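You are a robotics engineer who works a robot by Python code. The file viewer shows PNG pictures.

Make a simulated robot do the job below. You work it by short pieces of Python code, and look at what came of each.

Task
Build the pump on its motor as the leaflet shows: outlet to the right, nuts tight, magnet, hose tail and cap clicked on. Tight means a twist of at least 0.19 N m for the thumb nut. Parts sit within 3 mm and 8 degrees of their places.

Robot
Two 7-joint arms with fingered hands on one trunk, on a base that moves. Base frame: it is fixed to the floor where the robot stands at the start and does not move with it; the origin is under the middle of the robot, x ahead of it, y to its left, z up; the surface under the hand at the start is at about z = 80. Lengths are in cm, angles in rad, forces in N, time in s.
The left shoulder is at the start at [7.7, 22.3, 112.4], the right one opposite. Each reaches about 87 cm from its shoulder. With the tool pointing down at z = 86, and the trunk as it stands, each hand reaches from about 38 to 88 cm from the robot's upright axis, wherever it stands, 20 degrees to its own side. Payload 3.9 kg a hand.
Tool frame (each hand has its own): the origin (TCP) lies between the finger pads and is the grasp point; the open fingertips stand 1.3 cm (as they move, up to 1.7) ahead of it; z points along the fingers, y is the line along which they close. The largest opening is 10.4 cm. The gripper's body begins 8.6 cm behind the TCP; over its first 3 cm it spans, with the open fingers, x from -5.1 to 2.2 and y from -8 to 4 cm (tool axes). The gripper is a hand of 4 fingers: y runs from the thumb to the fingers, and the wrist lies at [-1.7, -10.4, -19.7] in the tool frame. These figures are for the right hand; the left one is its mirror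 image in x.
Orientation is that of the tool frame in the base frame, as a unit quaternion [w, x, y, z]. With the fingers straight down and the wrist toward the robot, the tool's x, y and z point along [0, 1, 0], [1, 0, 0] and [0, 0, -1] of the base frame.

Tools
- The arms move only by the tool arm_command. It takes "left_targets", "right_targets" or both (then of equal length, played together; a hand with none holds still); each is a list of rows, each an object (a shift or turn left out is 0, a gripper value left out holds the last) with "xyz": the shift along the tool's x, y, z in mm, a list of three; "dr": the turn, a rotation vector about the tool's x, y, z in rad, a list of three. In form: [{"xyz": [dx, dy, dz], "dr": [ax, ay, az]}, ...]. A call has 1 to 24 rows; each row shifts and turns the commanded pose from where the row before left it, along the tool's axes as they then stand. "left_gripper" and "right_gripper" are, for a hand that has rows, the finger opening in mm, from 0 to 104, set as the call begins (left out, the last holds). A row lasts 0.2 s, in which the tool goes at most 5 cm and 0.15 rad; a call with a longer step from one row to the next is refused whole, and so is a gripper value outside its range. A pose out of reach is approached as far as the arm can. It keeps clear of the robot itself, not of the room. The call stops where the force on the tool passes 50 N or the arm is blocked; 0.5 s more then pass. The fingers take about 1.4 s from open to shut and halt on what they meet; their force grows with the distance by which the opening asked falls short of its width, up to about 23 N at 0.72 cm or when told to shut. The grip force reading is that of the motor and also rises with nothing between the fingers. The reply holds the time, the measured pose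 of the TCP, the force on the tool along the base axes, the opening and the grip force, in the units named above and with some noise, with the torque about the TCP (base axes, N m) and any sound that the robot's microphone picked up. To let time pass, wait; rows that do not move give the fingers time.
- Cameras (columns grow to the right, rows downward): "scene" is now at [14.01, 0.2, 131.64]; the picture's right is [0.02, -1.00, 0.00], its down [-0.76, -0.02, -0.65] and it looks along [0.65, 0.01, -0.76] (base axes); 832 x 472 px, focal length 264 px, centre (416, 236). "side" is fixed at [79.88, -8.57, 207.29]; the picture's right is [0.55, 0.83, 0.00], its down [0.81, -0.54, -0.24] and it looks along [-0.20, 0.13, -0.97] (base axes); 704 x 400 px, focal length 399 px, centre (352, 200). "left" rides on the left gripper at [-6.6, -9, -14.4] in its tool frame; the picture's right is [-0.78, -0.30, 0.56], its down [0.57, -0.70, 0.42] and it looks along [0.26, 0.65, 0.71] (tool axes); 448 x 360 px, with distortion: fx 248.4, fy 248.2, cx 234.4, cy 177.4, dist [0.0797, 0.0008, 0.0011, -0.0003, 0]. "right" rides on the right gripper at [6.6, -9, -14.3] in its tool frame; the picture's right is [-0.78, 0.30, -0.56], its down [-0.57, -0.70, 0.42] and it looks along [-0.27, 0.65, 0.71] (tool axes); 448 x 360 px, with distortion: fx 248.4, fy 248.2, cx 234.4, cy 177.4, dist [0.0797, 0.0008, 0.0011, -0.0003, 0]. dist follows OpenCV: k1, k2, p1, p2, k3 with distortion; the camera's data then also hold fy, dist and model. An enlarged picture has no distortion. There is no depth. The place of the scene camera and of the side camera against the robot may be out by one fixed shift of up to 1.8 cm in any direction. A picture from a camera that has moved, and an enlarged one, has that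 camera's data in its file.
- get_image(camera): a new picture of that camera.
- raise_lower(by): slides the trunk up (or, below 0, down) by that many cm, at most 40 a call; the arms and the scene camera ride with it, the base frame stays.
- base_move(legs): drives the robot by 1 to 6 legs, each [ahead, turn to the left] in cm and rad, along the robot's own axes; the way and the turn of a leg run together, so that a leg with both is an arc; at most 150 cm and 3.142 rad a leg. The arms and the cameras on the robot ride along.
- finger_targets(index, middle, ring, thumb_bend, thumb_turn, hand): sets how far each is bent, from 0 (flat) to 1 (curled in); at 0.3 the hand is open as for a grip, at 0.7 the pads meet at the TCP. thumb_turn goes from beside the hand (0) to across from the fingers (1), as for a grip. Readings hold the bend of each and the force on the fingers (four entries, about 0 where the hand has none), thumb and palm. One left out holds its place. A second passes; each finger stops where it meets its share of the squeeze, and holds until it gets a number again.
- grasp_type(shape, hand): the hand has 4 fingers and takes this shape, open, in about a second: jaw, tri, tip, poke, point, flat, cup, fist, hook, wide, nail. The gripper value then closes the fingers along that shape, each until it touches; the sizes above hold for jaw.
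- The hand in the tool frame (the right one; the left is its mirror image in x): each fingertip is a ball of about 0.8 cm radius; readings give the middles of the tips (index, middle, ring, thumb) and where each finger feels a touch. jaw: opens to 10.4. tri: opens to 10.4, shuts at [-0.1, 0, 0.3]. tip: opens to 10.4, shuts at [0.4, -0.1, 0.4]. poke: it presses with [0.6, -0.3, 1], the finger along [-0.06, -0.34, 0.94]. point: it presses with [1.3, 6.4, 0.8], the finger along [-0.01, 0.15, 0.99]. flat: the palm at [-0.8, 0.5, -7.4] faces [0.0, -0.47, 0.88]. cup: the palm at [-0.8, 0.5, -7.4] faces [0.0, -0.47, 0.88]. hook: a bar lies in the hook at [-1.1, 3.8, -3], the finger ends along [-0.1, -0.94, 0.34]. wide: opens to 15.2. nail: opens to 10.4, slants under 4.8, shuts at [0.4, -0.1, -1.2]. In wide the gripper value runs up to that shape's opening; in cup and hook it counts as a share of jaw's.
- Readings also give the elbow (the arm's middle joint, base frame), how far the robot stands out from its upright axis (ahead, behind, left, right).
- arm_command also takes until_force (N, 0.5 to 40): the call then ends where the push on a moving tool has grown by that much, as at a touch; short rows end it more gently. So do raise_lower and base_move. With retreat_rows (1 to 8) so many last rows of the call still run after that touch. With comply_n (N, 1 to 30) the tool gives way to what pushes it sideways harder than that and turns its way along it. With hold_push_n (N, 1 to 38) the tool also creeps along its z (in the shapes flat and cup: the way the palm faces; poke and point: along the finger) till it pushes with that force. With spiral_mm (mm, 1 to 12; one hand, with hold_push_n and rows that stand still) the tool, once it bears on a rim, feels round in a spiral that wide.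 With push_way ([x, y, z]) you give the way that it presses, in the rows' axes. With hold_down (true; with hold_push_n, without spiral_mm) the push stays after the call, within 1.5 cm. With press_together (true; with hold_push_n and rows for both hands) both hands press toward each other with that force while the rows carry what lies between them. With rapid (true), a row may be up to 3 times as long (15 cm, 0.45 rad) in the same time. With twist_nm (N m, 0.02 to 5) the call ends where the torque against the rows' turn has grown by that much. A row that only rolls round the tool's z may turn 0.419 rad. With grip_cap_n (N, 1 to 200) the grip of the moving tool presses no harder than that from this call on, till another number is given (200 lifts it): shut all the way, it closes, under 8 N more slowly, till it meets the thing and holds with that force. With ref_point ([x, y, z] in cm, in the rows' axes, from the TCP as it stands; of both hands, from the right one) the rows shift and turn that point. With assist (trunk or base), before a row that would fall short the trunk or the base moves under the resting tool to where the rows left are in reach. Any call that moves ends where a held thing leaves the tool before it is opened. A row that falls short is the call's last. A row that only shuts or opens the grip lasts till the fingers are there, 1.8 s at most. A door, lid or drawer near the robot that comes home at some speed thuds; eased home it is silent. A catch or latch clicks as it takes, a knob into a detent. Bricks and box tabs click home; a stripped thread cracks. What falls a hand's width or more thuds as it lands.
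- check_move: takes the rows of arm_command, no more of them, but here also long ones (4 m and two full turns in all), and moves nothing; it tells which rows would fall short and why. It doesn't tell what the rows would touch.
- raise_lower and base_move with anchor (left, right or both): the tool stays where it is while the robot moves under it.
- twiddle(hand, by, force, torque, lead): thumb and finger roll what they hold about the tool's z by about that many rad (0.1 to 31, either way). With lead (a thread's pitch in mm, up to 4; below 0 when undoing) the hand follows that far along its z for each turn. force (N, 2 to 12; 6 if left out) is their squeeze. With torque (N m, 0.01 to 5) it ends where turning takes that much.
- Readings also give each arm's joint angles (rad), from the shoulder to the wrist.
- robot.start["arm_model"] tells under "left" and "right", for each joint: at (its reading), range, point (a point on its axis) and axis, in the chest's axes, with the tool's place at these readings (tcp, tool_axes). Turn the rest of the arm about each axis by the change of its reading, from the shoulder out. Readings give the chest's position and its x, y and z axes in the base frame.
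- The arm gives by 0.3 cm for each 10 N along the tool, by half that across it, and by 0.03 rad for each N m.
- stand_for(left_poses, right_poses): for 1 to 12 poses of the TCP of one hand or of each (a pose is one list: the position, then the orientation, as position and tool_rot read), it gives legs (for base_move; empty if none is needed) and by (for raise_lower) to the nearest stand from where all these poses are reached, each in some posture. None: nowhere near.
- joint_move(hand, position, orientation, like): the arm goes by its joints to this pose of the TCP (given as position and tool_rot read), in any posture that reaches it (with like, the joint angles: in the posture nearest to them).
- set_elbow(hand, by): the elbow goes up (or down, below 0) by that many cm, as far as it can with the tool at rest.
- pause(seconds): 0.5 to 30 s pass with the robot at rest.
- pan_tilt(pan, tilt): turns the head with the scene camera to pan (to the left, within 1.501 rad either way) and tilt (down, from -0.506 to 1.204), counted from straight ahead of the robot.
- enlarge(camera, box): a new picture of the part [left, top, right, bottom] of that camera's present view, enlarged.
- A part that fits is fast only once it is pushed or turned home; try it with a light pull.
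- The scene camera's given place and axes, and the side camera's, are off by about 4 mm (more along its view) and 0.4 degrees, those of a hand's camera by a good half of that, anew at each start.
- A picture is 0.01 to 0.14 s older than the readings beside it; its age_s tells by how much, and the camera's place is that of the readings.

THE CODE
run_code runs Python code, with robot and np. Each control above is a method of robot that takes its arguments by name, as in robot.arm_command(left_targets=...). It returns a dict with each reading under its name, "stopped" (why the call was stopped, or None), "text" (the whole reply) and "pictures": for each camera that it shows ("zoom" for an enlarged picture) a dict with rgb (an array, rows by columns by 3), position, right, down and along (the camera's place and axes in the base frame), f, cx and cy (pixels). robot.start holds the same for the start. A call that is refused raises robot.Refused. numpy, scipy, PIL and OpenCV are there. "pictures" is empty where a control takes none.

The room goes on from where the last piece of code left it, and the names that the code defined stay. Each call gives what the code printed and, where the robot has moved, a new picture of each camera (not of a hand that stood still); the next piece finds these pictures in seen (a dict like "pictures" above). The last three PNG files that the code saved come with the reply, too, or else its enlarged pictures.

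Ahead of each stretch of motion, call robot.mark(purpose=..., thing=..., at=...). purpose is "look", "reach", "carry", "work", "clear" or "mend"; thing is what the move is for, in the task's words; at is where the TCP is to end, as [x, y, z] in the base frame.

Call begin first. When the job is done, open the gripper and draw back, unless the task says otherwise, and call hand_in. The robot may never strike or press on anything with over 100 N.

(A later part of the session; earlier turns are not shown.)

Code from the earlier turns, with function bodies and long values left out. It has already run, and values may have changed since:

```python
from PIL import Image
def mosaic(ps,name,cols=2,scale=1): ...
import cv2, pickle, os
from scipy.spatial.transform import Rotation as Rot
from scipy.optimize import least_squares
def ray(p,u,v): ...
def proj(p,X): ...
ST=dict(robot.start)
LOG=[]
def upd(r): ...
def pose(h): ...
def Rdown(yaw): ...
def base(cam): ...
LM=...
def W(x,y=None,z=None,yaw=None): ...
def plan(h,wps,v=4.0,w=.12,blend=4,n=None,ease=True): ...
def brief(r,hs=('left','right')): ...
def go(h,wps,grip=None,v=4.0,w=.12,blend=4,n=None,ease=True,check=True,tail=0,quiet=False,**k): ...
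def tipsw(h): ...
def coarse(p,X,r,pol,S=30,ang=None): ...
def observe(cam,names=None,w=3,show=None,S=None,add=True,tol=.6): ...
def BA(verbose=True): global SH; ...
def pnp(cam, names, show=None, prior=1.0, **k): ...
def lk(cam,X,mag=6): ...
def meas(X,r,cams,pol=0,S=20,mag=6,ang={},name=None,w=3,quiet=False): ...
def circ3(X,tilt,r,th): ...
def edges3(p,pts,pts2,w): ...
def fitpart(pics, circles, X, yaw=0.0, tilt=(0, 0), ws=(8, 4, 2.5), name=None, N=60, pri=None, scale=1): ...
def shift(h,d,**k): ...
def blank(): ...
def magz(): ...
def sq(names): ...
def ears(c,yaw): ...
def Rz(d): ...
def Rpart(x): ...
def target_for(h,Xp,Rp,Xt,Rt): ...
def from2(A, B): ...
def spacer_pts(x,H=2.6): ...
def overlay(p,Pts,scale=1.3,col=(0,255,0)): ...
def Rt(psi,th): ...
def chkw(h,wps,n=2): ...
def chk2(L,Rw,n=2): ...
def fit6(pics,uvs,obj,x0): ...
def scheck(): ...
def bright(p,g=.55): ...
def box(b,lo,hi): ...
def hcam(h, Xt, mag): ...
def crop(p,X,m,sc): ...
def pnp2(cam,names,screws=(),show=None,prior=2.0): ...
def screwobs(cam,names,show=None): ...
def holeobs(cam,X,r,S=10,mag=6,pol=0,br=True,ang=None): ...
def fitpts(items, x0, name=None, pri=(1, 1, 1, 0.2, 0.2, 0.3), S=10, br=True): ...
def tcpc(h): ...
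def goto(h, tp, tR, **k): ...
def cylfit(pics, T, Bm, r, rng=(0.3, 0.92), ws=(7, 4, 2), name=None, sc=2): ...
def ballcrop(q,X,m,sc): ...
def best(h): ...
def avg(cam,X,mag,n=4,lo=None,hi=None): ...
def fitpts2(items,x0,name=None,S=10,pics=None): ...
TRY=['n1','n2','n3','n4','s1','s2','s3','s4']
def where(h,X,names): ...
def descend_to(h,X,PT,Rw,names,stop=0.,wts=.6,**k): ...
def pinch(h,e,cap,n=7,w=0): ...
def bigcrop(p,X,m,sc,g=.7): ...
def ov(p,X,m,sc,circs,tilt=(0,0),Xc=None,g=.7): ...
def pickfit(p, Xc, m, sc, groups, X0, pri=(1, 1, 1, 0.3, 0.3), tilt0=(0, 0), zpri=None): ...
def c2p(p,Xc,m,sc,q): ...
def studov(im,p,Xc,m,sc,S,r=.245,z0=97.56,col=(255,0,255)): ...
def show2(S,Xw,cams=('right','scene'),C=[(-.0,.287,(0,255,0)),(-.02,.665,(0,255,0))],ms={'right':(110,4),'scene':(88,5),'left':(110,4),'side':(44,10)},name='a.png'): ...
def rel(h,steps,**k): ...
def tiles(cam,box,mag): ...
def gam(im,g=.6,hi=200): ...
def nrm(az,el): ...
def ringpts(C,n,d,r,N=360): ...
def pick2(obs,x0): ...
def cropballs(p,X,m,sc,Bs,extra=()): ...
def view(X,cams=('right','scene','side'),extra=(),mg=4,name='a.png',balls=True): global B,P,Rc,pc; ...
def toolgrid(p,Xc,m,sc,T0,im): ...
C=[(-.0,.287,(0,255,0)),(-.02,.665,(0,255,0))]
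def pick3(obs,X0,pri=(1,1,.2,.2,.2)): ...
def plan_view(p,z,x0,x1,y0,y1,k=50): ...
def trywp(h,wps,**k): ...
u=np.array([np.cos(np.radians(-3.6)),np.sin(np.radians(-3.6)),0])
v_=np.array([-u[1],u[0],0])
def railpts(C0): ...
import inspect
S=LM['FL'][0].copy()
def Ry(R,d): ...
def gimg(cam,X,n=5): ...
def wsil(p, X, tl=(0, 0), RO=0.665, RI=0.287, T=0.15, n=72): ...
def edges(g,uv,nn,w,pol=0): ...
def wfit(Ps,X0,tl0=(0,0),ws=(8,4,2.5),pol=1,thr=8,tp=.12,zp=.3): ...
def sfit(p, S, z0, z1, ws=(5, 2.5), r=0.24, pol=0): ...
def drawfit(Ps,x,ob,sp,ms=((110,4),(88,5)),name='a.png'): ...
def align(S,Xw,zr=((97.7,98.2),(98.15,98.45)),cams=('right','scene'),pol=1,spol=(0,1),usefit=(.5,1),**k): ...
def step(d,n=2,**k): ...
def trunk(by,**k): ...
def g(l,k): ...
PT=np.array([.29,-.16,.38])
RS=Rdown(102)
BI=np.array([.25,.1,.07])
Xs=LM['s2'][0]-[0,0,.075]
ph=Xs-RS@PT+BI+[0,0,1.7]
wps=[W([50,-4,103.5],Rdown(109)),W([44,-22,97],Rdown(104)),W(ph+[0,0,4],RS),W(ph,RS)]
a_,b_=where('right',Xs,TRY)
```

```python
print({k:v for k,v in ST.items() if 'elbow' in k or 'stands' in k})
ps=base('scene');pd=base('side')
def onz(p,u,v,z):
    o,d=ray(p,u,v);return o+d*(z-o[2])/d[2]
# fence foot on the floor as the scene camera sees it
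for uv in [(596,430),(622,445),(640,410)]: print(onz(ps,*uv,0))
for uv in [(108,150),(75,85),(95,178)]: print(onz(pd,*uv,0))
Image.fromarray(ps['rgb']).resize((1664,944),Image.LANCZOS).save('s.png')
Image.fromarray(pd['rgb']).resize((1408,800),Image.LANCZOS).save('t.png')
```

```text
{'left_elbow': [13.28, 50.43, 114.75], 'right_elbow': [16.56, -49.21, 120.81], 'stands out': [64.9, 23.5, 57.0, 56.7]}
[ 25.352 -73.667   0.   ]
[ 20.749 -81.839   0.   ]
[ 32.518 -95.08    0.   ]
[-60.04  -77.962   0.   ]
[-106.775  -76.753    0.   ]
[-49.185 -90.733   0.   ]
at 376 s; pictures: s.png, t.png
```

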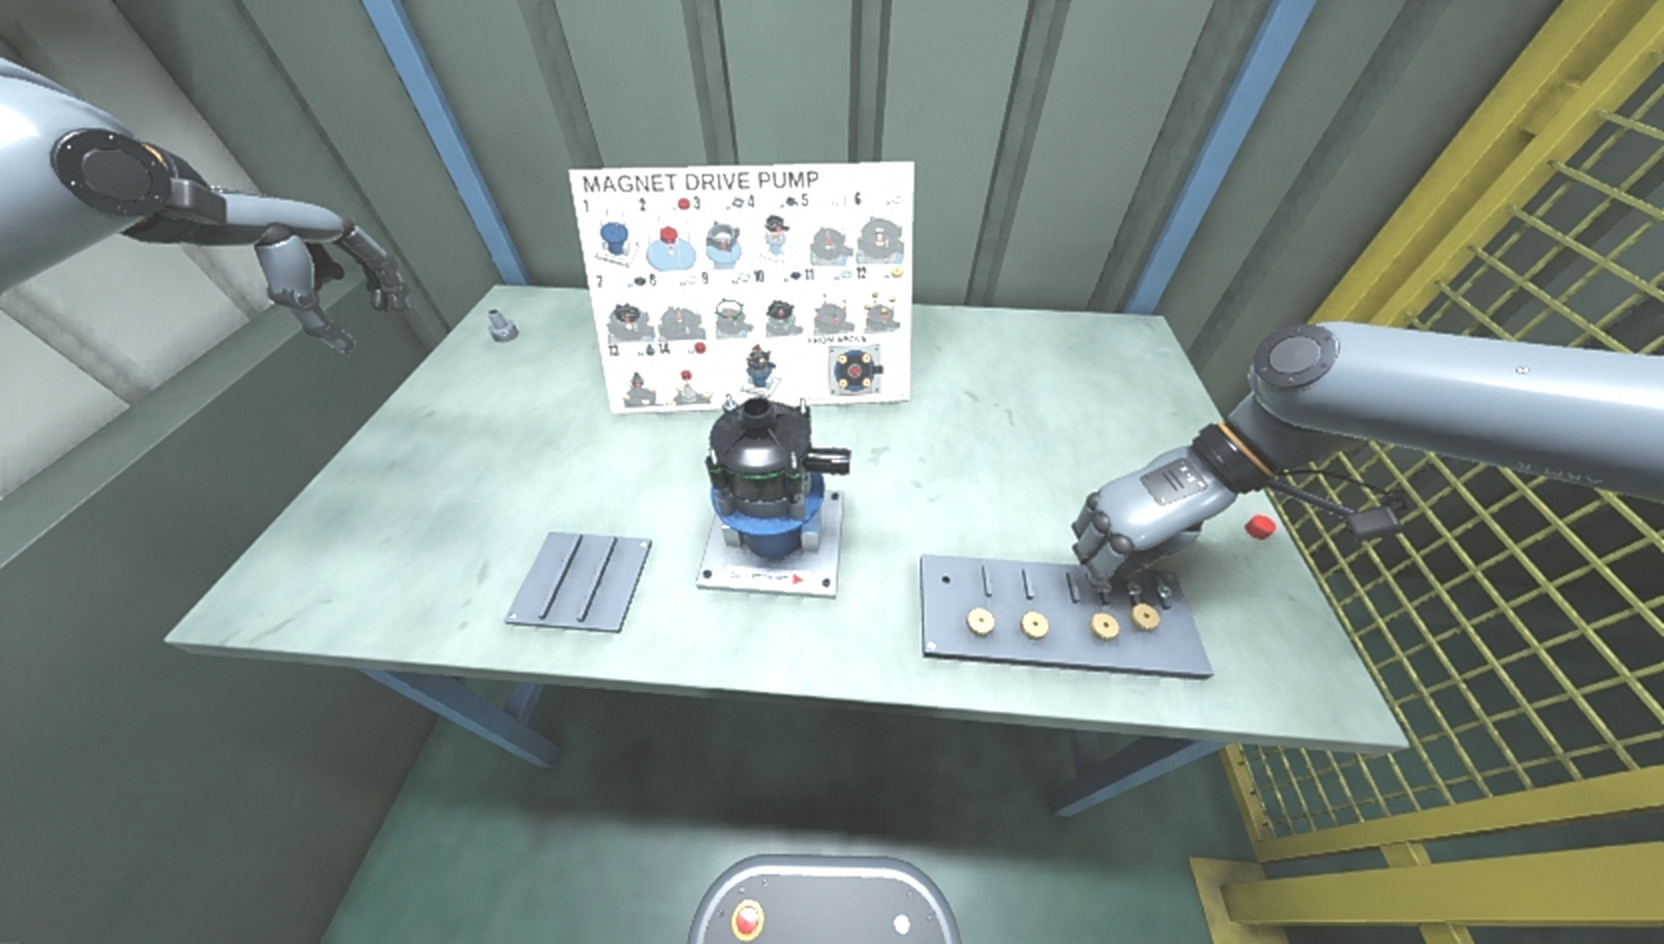

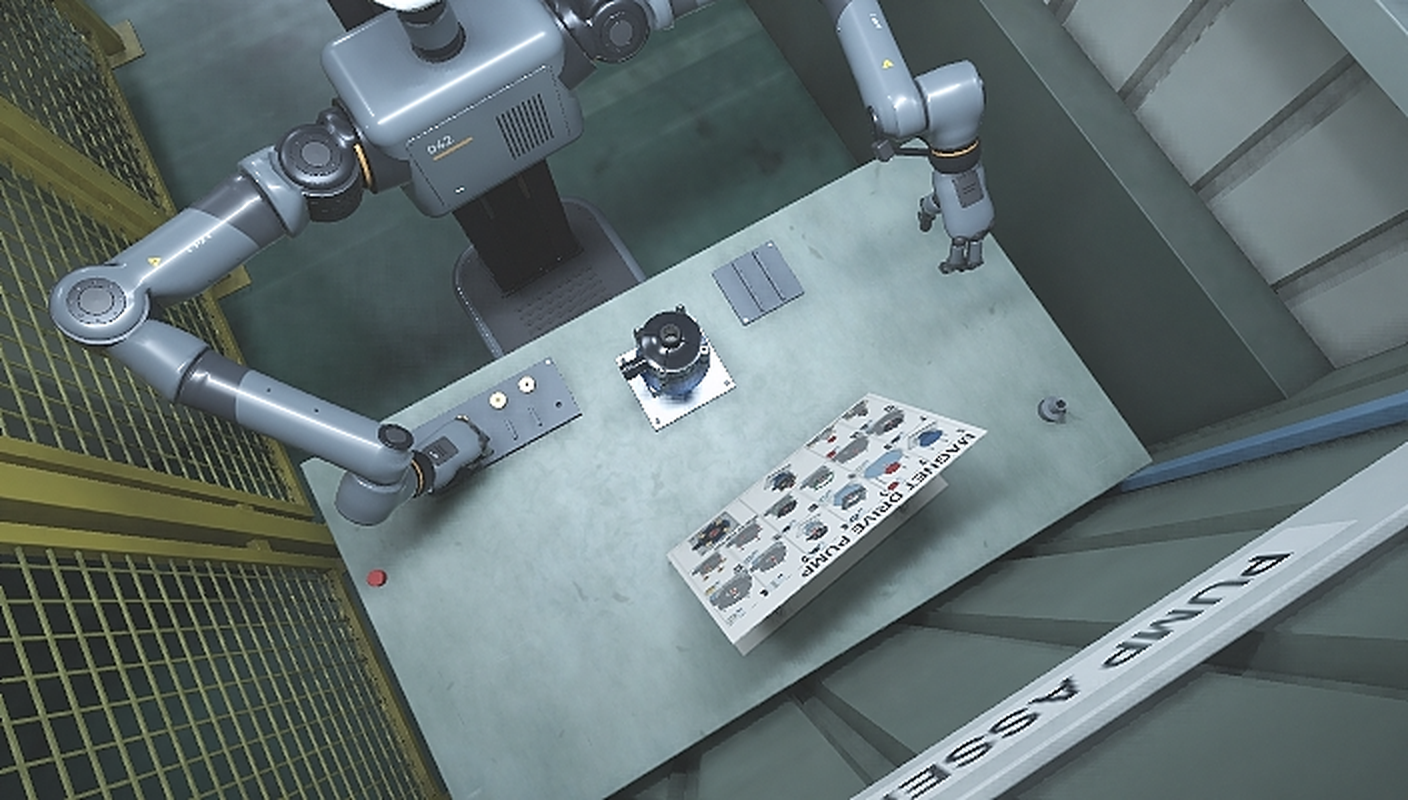

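```python
p,R=pose('right');e=R@(a_-PT)
r=rel('right',[e*[.7,.7,.35],e*[.3,.3,.4],e*[0,0,.18],e*[0,0,.07],[0,0,0]])
a_,b_=where('right',Xs,TRY)
view(Xs,cams=('right','scene'))
```

```text
t 377.5 stopped None ["right joints allow a turn about the tool's z of: [0.873, -2.443]"] chest [-0.04, 0.07, 112.52]
right [ 41.66 -28.17  83.15] yaw 102.17 z-ax [ 0.    -0.004] F [0.4, 0.8, -0.3] M [0.02, 0.0, -0.02] w 1.53 gf 0.0 [0.1, 0.0, 0.0, 0.0, 0.0, 0.1]
   tips [[0.83, 1.42, 0.39], [-1.04, -0.3, -4.61], [-2.97, -0.67, -5.37], [0.01, -1.63, 0.23]] bend [0.65, 0.93, 0.95, 0.64, 1.0] q [1.38, 1.68, -1.68, 2.06, 2.36, -0.99, -1.52] []
pnp ['n1', 'n2', 'n3', 'n4', 's2', 's3', 's4'] d [-0.032 -0.154 -0.04 ] [-2.  -0.9  0.3] res sig 20.06
in tool: cam [ 0.308 -0.283  0.351] read [ 0.576 -0.274  0.498]
at 378 s; pictures: scene, right, side, a.png
```

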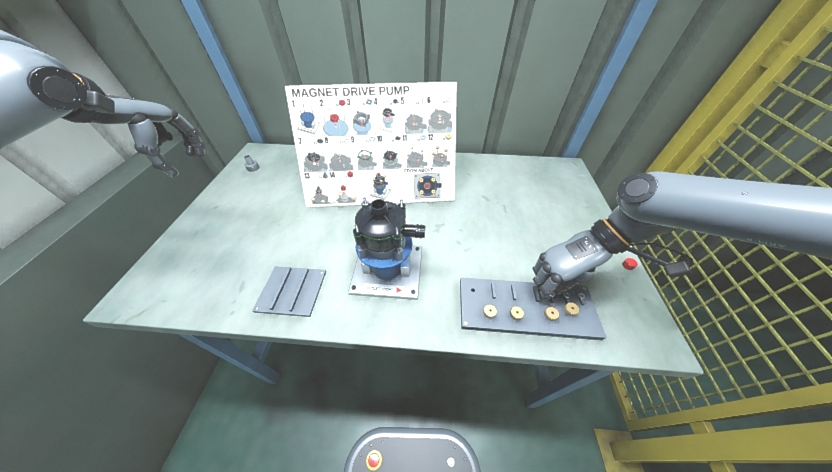

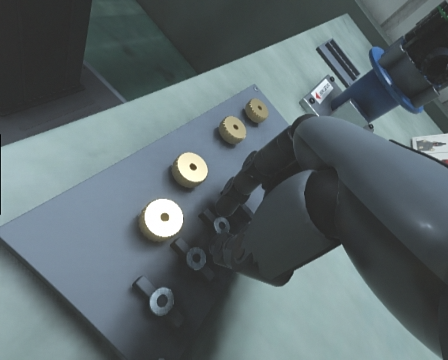

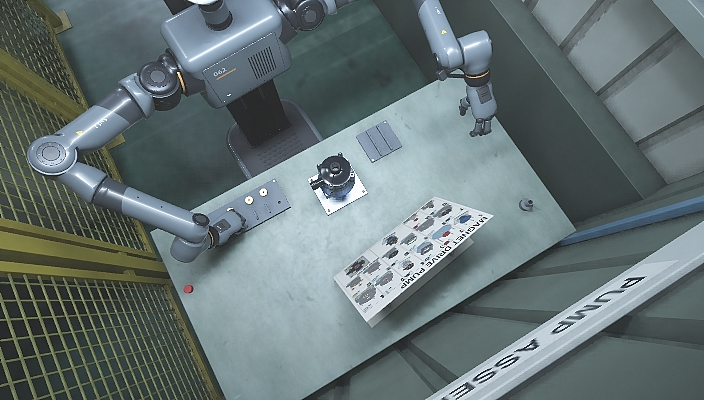

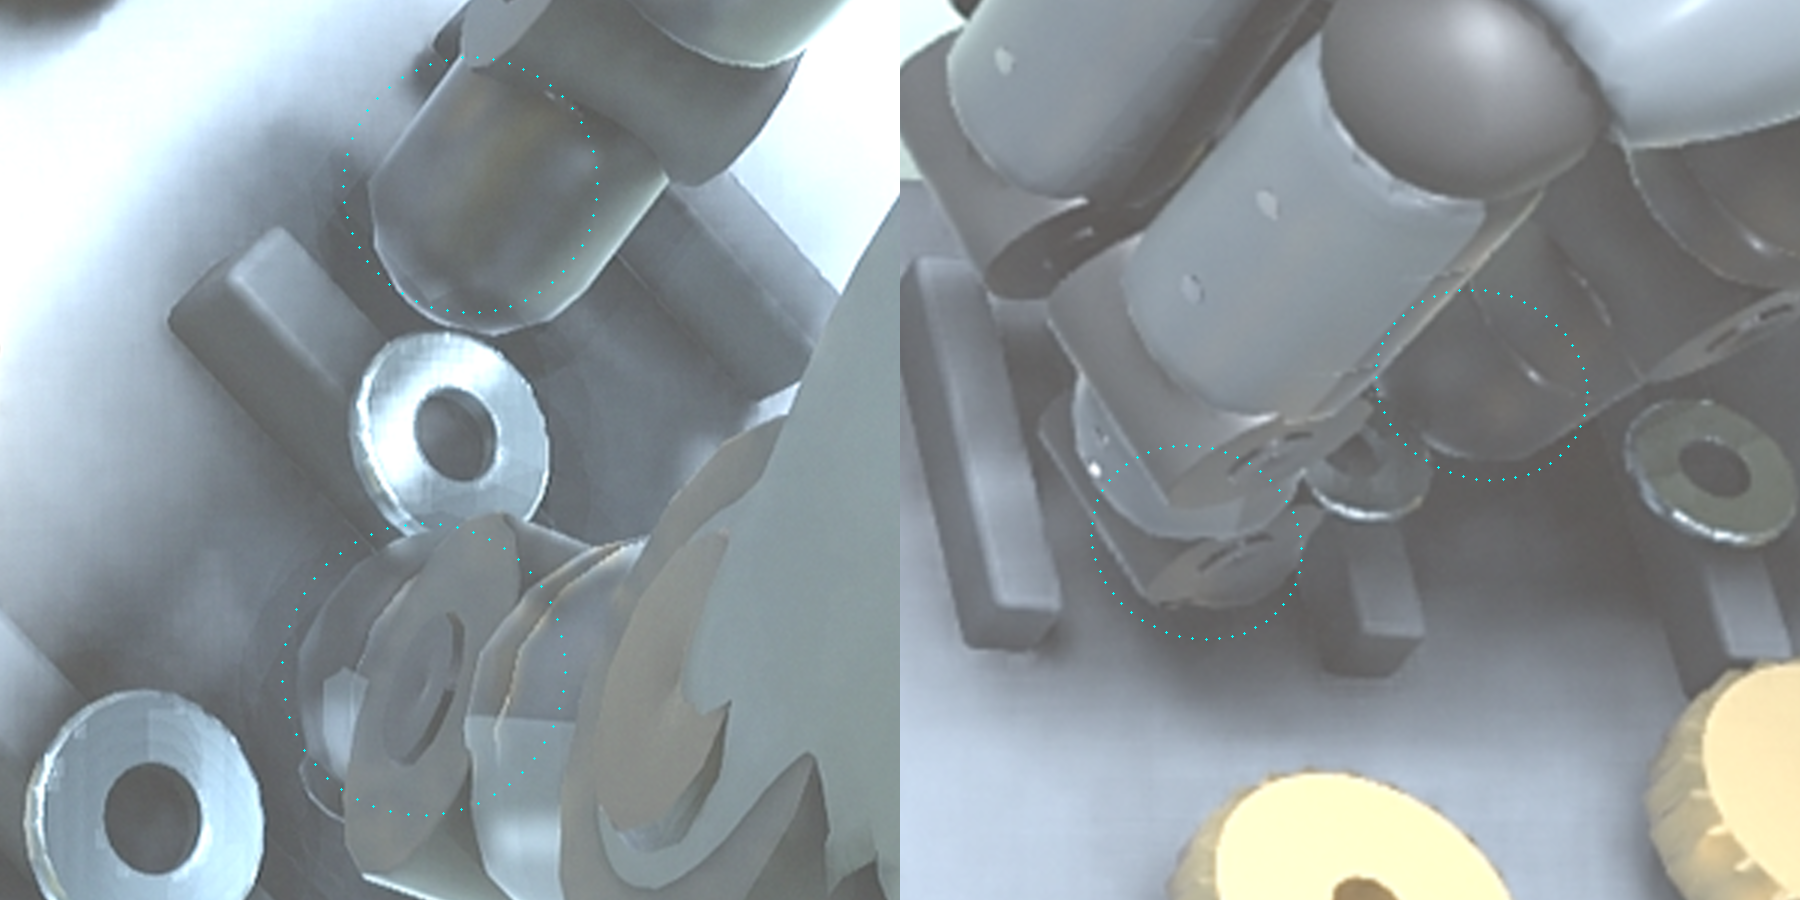

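```python
r=pinch('right',[.01,-.07,-.03],4.5,n=4,w=3)
pnp2('right',['n1','n2','n3','n4','s4']);pc,Rc=tcpc('right');print(Rc.T@(Xs-pc))
view(Xs,cams=('right','scene'))
```

```text
t 379.4 stopped None ["right joints allow a turn about the tool's z of: [0.873, -2.443]"] chest [-0.07, 0.08, 112.53]
right [ 41.58 -28.34  83.29] yaw 102.17 z-ax [ 0.002 -0.004] F [1.1, -0.9, 4.4] M [-0.04, 0.03, 0.03] w 0.67 gf 4.1 [1.4, 0.1, 0.0, 0.0, 3.3, 0.0]
   tips [[0.67, 0.77, 0.31], [-1.16, -0.33, -5.43], [-3.04, -0.63, -6.1], [-0.04, -1.12, 0.26]] bend [0.7, 0.99, 1.0, 0.67, 1.0] q [1.39, 1.68, -1.68, 2.06, 2.37, -0.99, -1.52] [('right_mean force', [-0.3, -0.34, 1.92]), ('right_touch', [[0.85, 0.43, 0.8], None, None, [0.21, -0.59, 0.79]])]
pnp ['n1', 'n2', 'n3', 'n4', 's4'] d [-0.071 -0.218 -0.005] [-1.3 -0.8  0. ] res sig 5.34
[ 0.308 -0.153  0.583]
at 380 s; pictures: scene, right, side, a.png
```

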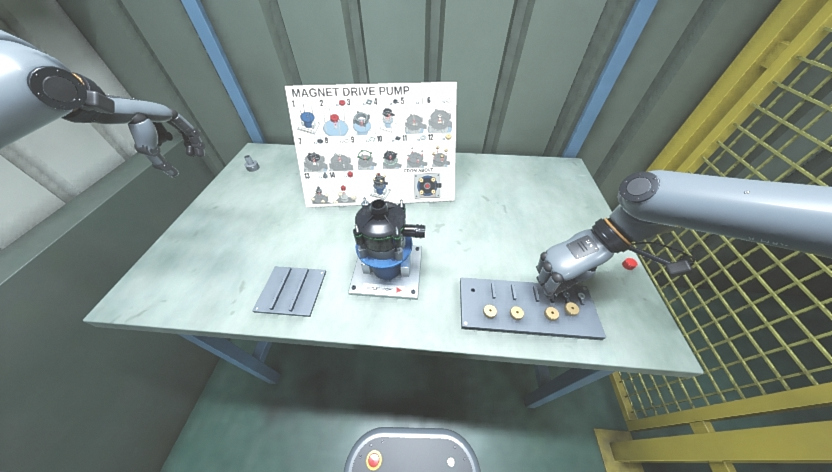

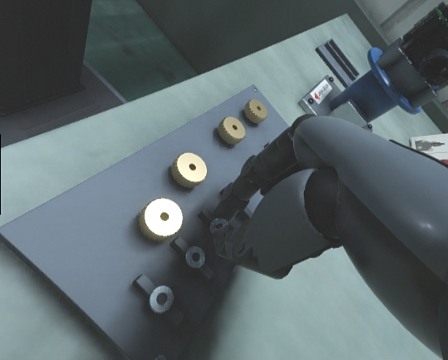

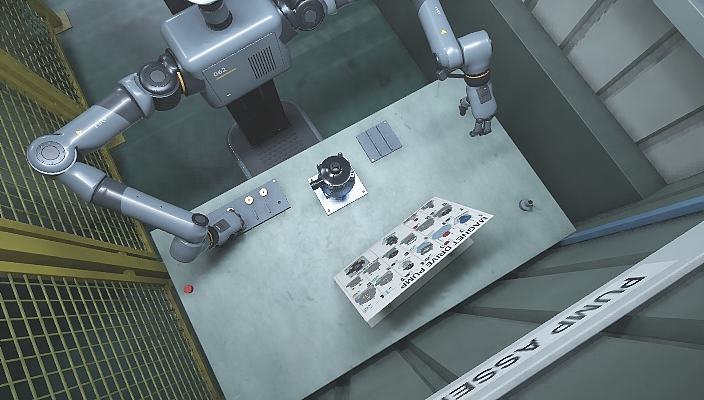

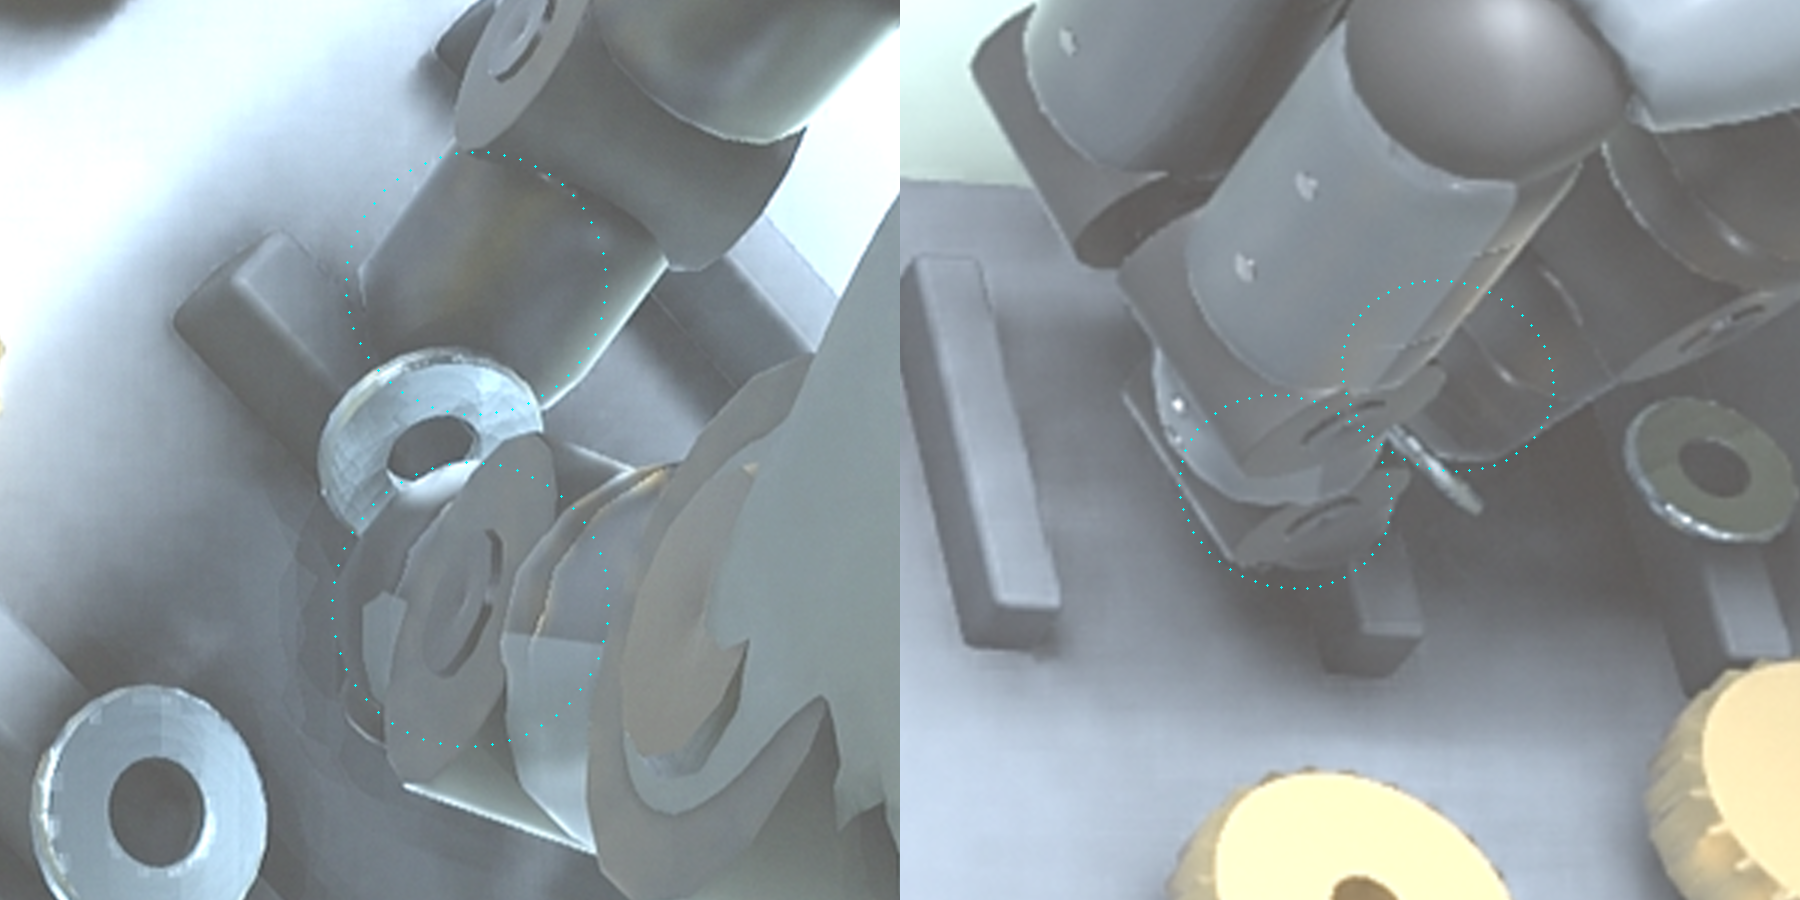

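```python
Pr=avg('right',Xs,6,6,lo=5,hi=120);Psn=avg('scene',Xs,6,8,lo=20,hi=170);Pd=avg('side',Xs,6,4,lo=5,hi=170)
mosaic([ov(Pr,Xs,112,4,[]),ov(Psn,Xs,56,8,[])],'a.png',2)
print(Pr['position'],Psn['position']); print(u,v_)
```

```text
[ 37.033 -38.572  97.659] [ 14.281  -0.86  131.63 ]
[ 0.998 -0.063  0.   ] [0.063 0.998 0.   ]
at 380 s; pictures: a.png
```

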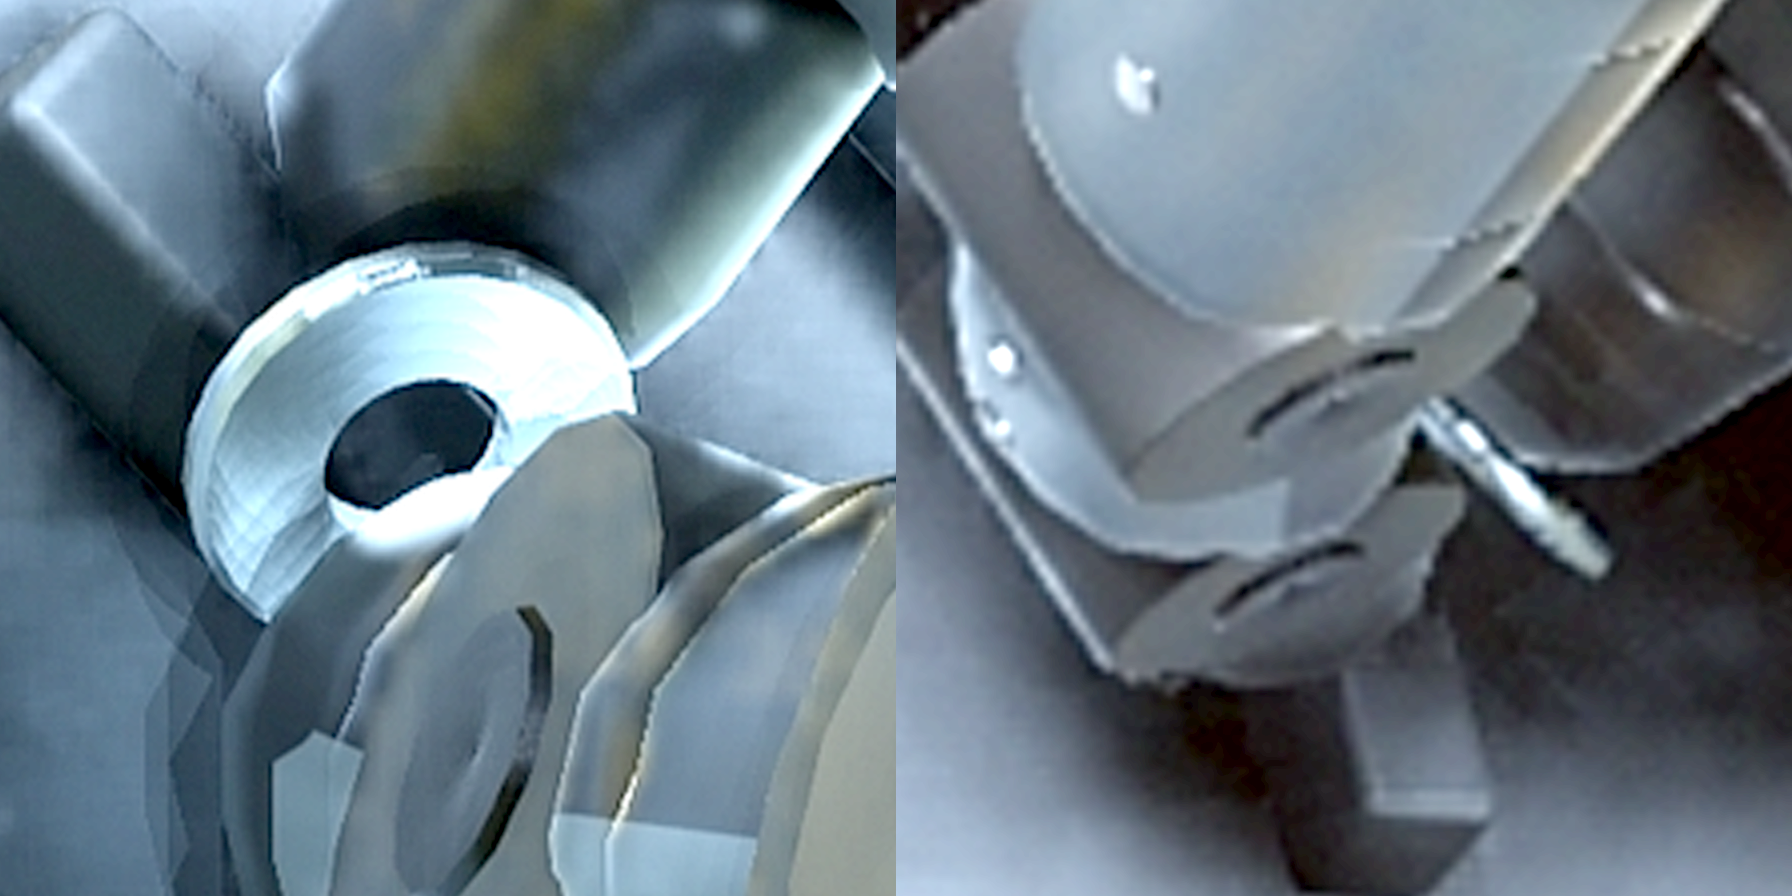

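```python
obs=[(Pr,Xs,112,4,0,.287,[(325,470),(345,425),(390,392),(440,381),(490,390),(510,425),(335,510)]),
     (Pr,Xs,112,4,0,.62,[(215,480),(232,420),(280,355),(340,310),(410,282),(490,278),(560,305),(610,360),(220,560)]),
     (Pr,Xs,112,4,-.12,.665,[(186,470),(205,395),(255,320),(330,265),(420,243),(500,250)])]
def pfit(obs,X0,t0):
    th=np.linspace(0,2*np.pi,360,endpoint=False)
    def f(x):
        Rt=Rot.from_rotvec([x[3],x[4],0]).as_matrix();e=[]
        for p,Xc,m,sc,cz,r,pts in obs:
            uv=proj(p,x[:3]+np.c_[r*np.cos(th),r*np.sin(th),cz+0*th]@Rt.T)
            for q in pts:
                q=c2p(p,Xc,m,sc,q);e.append(np.linalg.norm(uv-q,axis=1).min()/.6)
        return np.r_[e,(x[:3]-X0)/.5]
    s=least_squares(f,np.r_[X0,t0],loss='soft_l1');print(s.x[:3],np.degrees(s.x[3:]),np.sqrt(np.mean(s.fun**2)));return s.x
obs2=obs+[(Psn,Xs,56,8,-.075,.665,[(1605-896,572),(1500-896,468),(1560-896,525),(1430-896,410)])]
x=pfit(obs2,Xs+[0,-.35,0],[1.2,0])
Rt=Rot.from_rotvec([x[3],x[4],0]).as_matrix();nrm=Rt[:,2];mid=x[:3]-.075*nrm
RC=np.array([LM['s2'][0][0],LM['s2'][0][1],82.58])
print('normal',nrm,'tilt',np.degrees(np.arccos(nrm[2])),'mid rel rail (u,v,z)',u@(mid-RC),v_@(mid-RC),mid[2]-82.58,'n_v',v_@nrm,'n_u',u@nrm)
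T=np.array(ST['right_fingertips']);TT=ST.get('right_touch') or r['right_touch']
for nm,t in (('index',T[0]),('thumb',T[3]),('ti',r['right_touch'][0]),('tt',r['right_touch'][3])):
    Xq=pc+Rc@(np.array(t)-[.07,.1,.14]);print(nm,Xq,u@(Xq-RC),v_@(Xq-RC),Xq[2]-82.58,'in washer',Rt.T@(Xq-x[:3]))
CC=[(0,.287,(0,255,0)),(0,.64,(0,255,0)),(-.15,.64,(255,255,0))]
ims=[ov(Pr,x[:3],112,4,CC,x[3:],Xc=Xs),ov(Psn,x[:3],56,8,CC,x[3:],Xc=Xs)]
for im,p,(m,sc) in zip(ims,(Pr,Psn),((112,4),(56,8))):
    for a in (proj(p,railpts(RC))-proj(p,Xs)[0]+m)*sc: cv2.circle(im,(int(a[0]),int(a[1])),2,(255,0,255),-1)
mosaic(ims,'a.png',2)
```

```text
[ 40.988 -28.966  83.103] [42.872 24.45 ] 1.1620841647196916
normal [ 0.376 -0.659  0.651] tilt 49.35368465089173 mid rel rail (u,v,z) -0.17235142279163493 -0.36663161800194743 0.4739013534470473 n_v -0.6341877136544942 n_u 0.41653321918837566
index [ 40.694 -27.816  83.06 ] -0.5068916140000096 0.7152507905893954 0.47964308430080393 in washer [-0.08   0.775 -0.897]
thumb [ 41.785 -29.514  83.126] 0.6892054740627542 -0.91069746389059 0.5455523376819542 in washer [ 0.639 -0.269  0.676]
ti [ 40.592 -28.189  82.571] -0.5851390257542295 0.3363498811200794 -0.008630858642177941 in washer [-0.046  0.163 -1.007]
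tt [ 41.432 -29.052  82.591] 0.30764533520899856 -0.471520141340151 0.010916817167895942 in washer [ 0.586 -0.334 -0.11 ]
at 380 s; pictures: a.png
```

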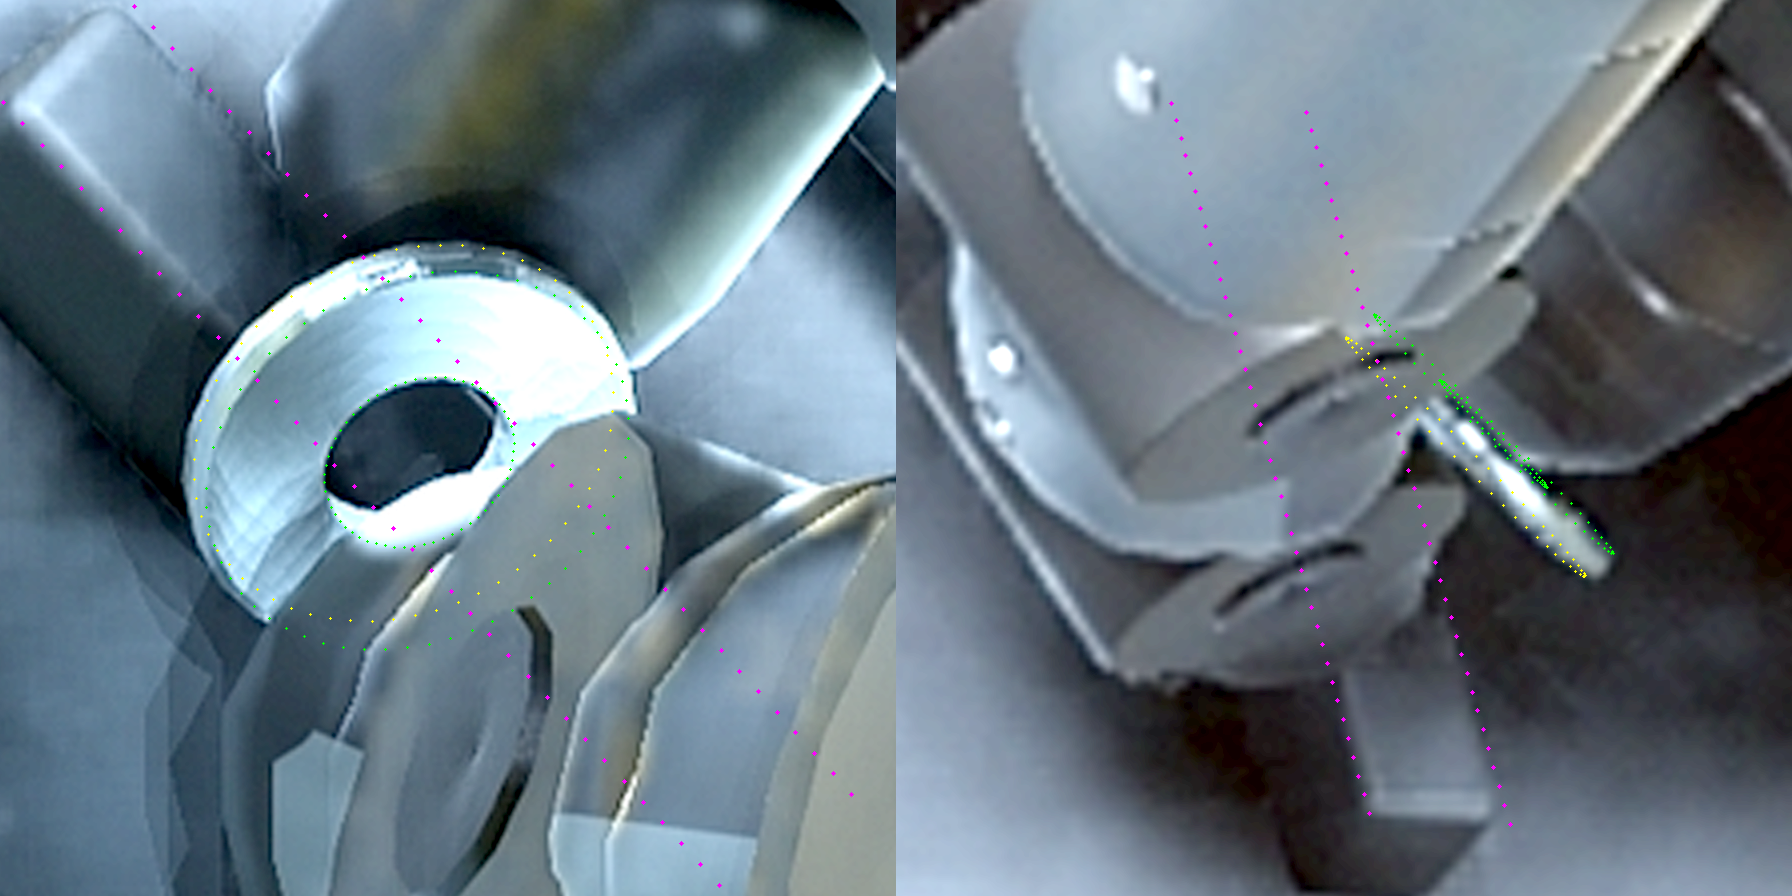

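```python
robot.mark(purpose='mend',thing='steel washer',at=pose('right')[0].round(1).tolist())
r=upd(robot.finger_targets(index=0.645,hand='right'));brief(r,['right'])
pnp2('right',['n1','n2','n3','n4','s4']);pc,Rc=tcpc('right');print(Rc.T@(Xs-pc))
Pr=avg('right',Xs,6,6,lo=5,hi=120);Psn=avg('scene',Xs,6,8,lo=20,hi=170)
mosaic([ov(Pr,LM['s2'][0],112,4,C,Xc=Xs),ov(Psn,LM['s2'][0],56,8,C,Xc=Xs)],'a.png',2)
```

```text
t 380.8 stopped None [] chest [-0.04, 0.06, 112.52]
right [ 41.61 -28.28  83.13] yaw 102.17 z-ax [ 0.    -0.004] F [-0.1, -1.0, 0.3] M [-0.02, 0.02, 0.0] w 0.86 gf 0.9 [0.1, 0.0, 0.0, 0.0, 1.6, 0.0]
   tips [[0.79, 1.02, 0.24], [-1.16, -0.33, -5.43], [-3.04, -0.63, -6.1], [0.02, -1.22, 0.23]] bend [0.7, 0.99, 1.0, 0.66, 1.0] q [1.38, 1.68, -1.68, 2.06, 2.37, -0.99, -1.52] [('right_mean force', [0.72, -0.97, 1.94]), ('right_touch', [None, None, None, [0.1, -0.61, 0.55]])]
pnp ['n1', 'n2', 'n3', 'n4', 's4'] d [-0.098 -0.041  0.031] [-3.2 -1.2 -0.3] res sig 5.95
[ 0.295 -0.16   0.46 ]
at 381 s; pictures: scene, side, a.png
```

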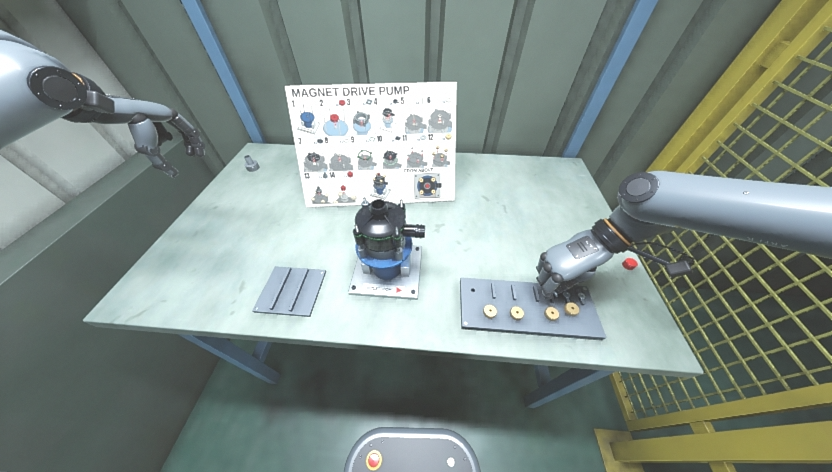

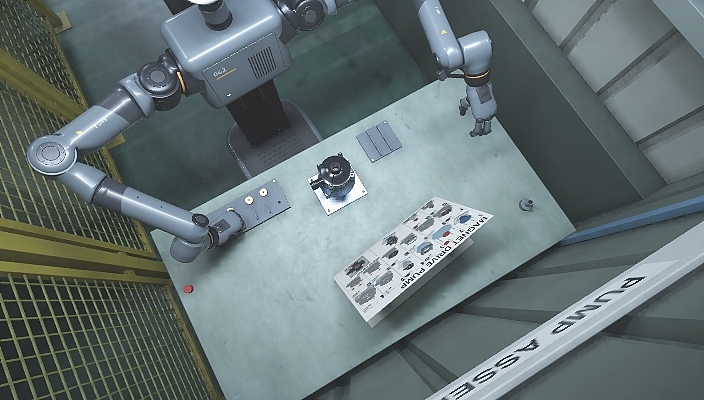

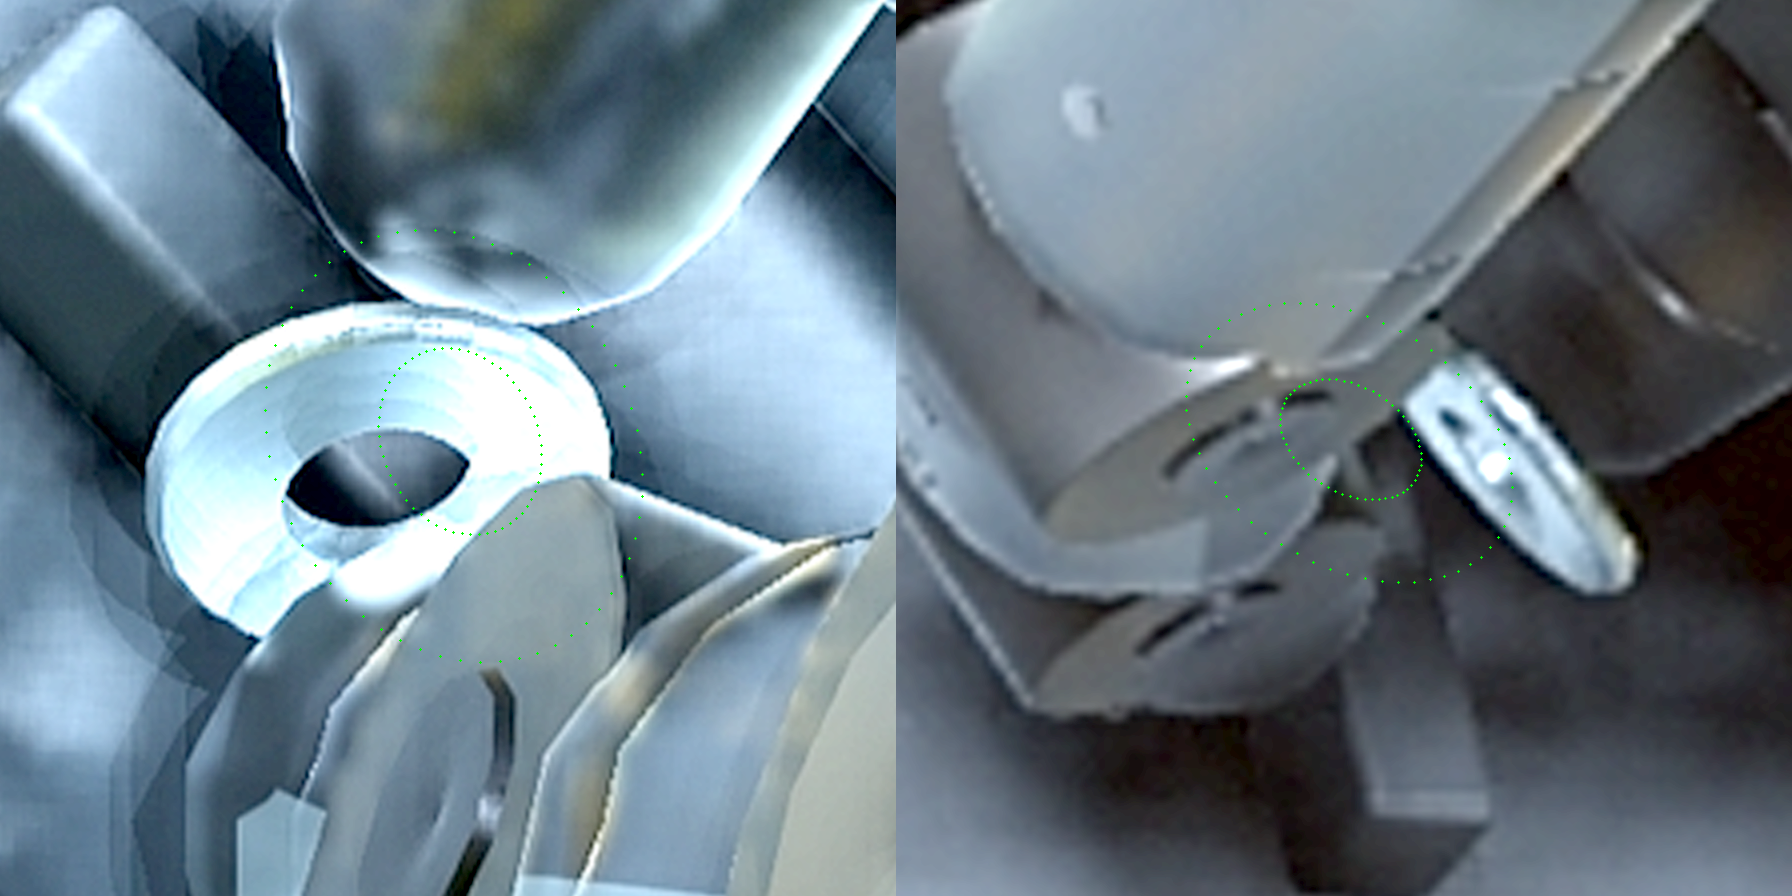

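```python
obs=[(Pr,Xs,112,4,0,.287,[(283,500),(310,460),(360,432),(410,430),(455,445),(300,548),(340,560)]),
     (Pr,Xs,112,4,0,.62,[(172,520),(200,440),(260,385),(340,350),(420,338),(500,350),(560,385),(190,585)]),
     (Pr,Xs,112,4,-.15,.287,[(300,510),(370,526),(430,505),(465,475)]),
     (Pr,Xs,112,4,-.12,.665,[(147,480),(180,395),(250,335),(340,305),(450,305),(540,330)]),
     (Psn,Xs,56,8,-.125,.665,[(1410-896,410),(1450-896,480),(1520-896,550),(1595-896,594)]),
     (Psn,Xs,56,8,-.025,.665,[(1470-896,352),(1530-896,400),(1600-896,480),(1640-896,560)])]
def report(x,r):
    Rt=Rot.from_rotvec([x[3],x[4],0]).as_matrix();nrm=Rt[:,2];mid=x[:3]-.075*nrm;UV=np.array([u,v_,[0,0,1]])
    print('normal uvz',UV@nrm,'tilt',np.degrees(np.arccos(nrm[2])),'mid rel rail',UV@(mid-RC))
    dn=np.array([0,0,-1.])+nrm[2]*nrm;dn/=np.linalg.norm(dn);print('lowest',UV@(mid+.665*dn-RC))
    T=np.array(ST['right_fingertips']);L=[('index',T[0]),('thumb',T[3])]+[('touch%d'%i,t) for i,t in enumerate(r.get('right_touch') or []) if t]
    for nm,t in L:
        Xq=pc+Rc@(np.array(t)-[.07,.1,.14]);print(nm,UV@(Xq-RC),'in washer',Rt.T@(Xq-x[:3]))
    for a in np.arange(-.6,.9,.15): q=Rt.T@(RC+a*u-.29*v_-x[:3]);print('  edge u %.2f'%a,q.round(2),'r %.2f'%np.linalg.norm(q[:2]))
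    ims=[ov(Pr,x[:3],112,4,CC,x[3:],Xc=Xs),ov(Psn,x[:3],56,8,CC,x[3:],Xc=Xs)]
    for im,p,(m,sc) in zip(ims,(Pr,Psn),((112,4),(56,8))):
        for a in (proj(p,railpts(RC))-proj(p,Xs)[0]+m)*sc: cv2.circle(im,(int(a[0]),int(a[1])),2,(255,0,255),-1)
    mosaic(ims,'a.png',2)
x=pfit(obs,x[:3],[1.,.5]);report(x,r)
```

```text
[ 40.964 -29.105  83.053] [56.159 31.677] 1.4633472963087533
normal uvz [ 0.492 -0.757  0.431] tilt 64.47703283798666 mid rel rail [-0.193 -0.498  0.441]
lowest [-0.037 -0.738 -0.159]
index [-0.704  0.926  0.427] in washer [-0.002  0.712 -1.409]
thumb [ 0.646 -1.02   0.45 ] in washer [ 0.551 -0.123  0.737]
touch3 [ 0.404 -0.457  0.127] in washer [ 0.657 -0.099  0.052]
  edge u -0.60 [-0.09 -0.31 -0.62] r 0.32
  edge u -0.45 [ 0.04 -0.28 -0.55] r 0.28
  edge u -0.30 [ 0.17 -0.25 -0.47] r 0.30
  edge u -0.15 [ 0.29 -0.22 -0.4 ] r 0.37
  edge u 0.00 [ 0.42 -0.19 -0.33] r 0.46
  edge u 0.15 [ 0.55 -0.15 -0.25] r 0.57
  edge u 0.30 [ 0.67 -0.12 -0.18] r 0.69
  edge u 0.45 [ 0.8  -0.09 -0.11] r 0.81
  edge u 0.60 [ 0.93 -0.06 -0.03] r 0.93
  edge u 0.75 [ 1.06 -0.03  0.04] r 1.06
at 381 s; pictures: a.png
```

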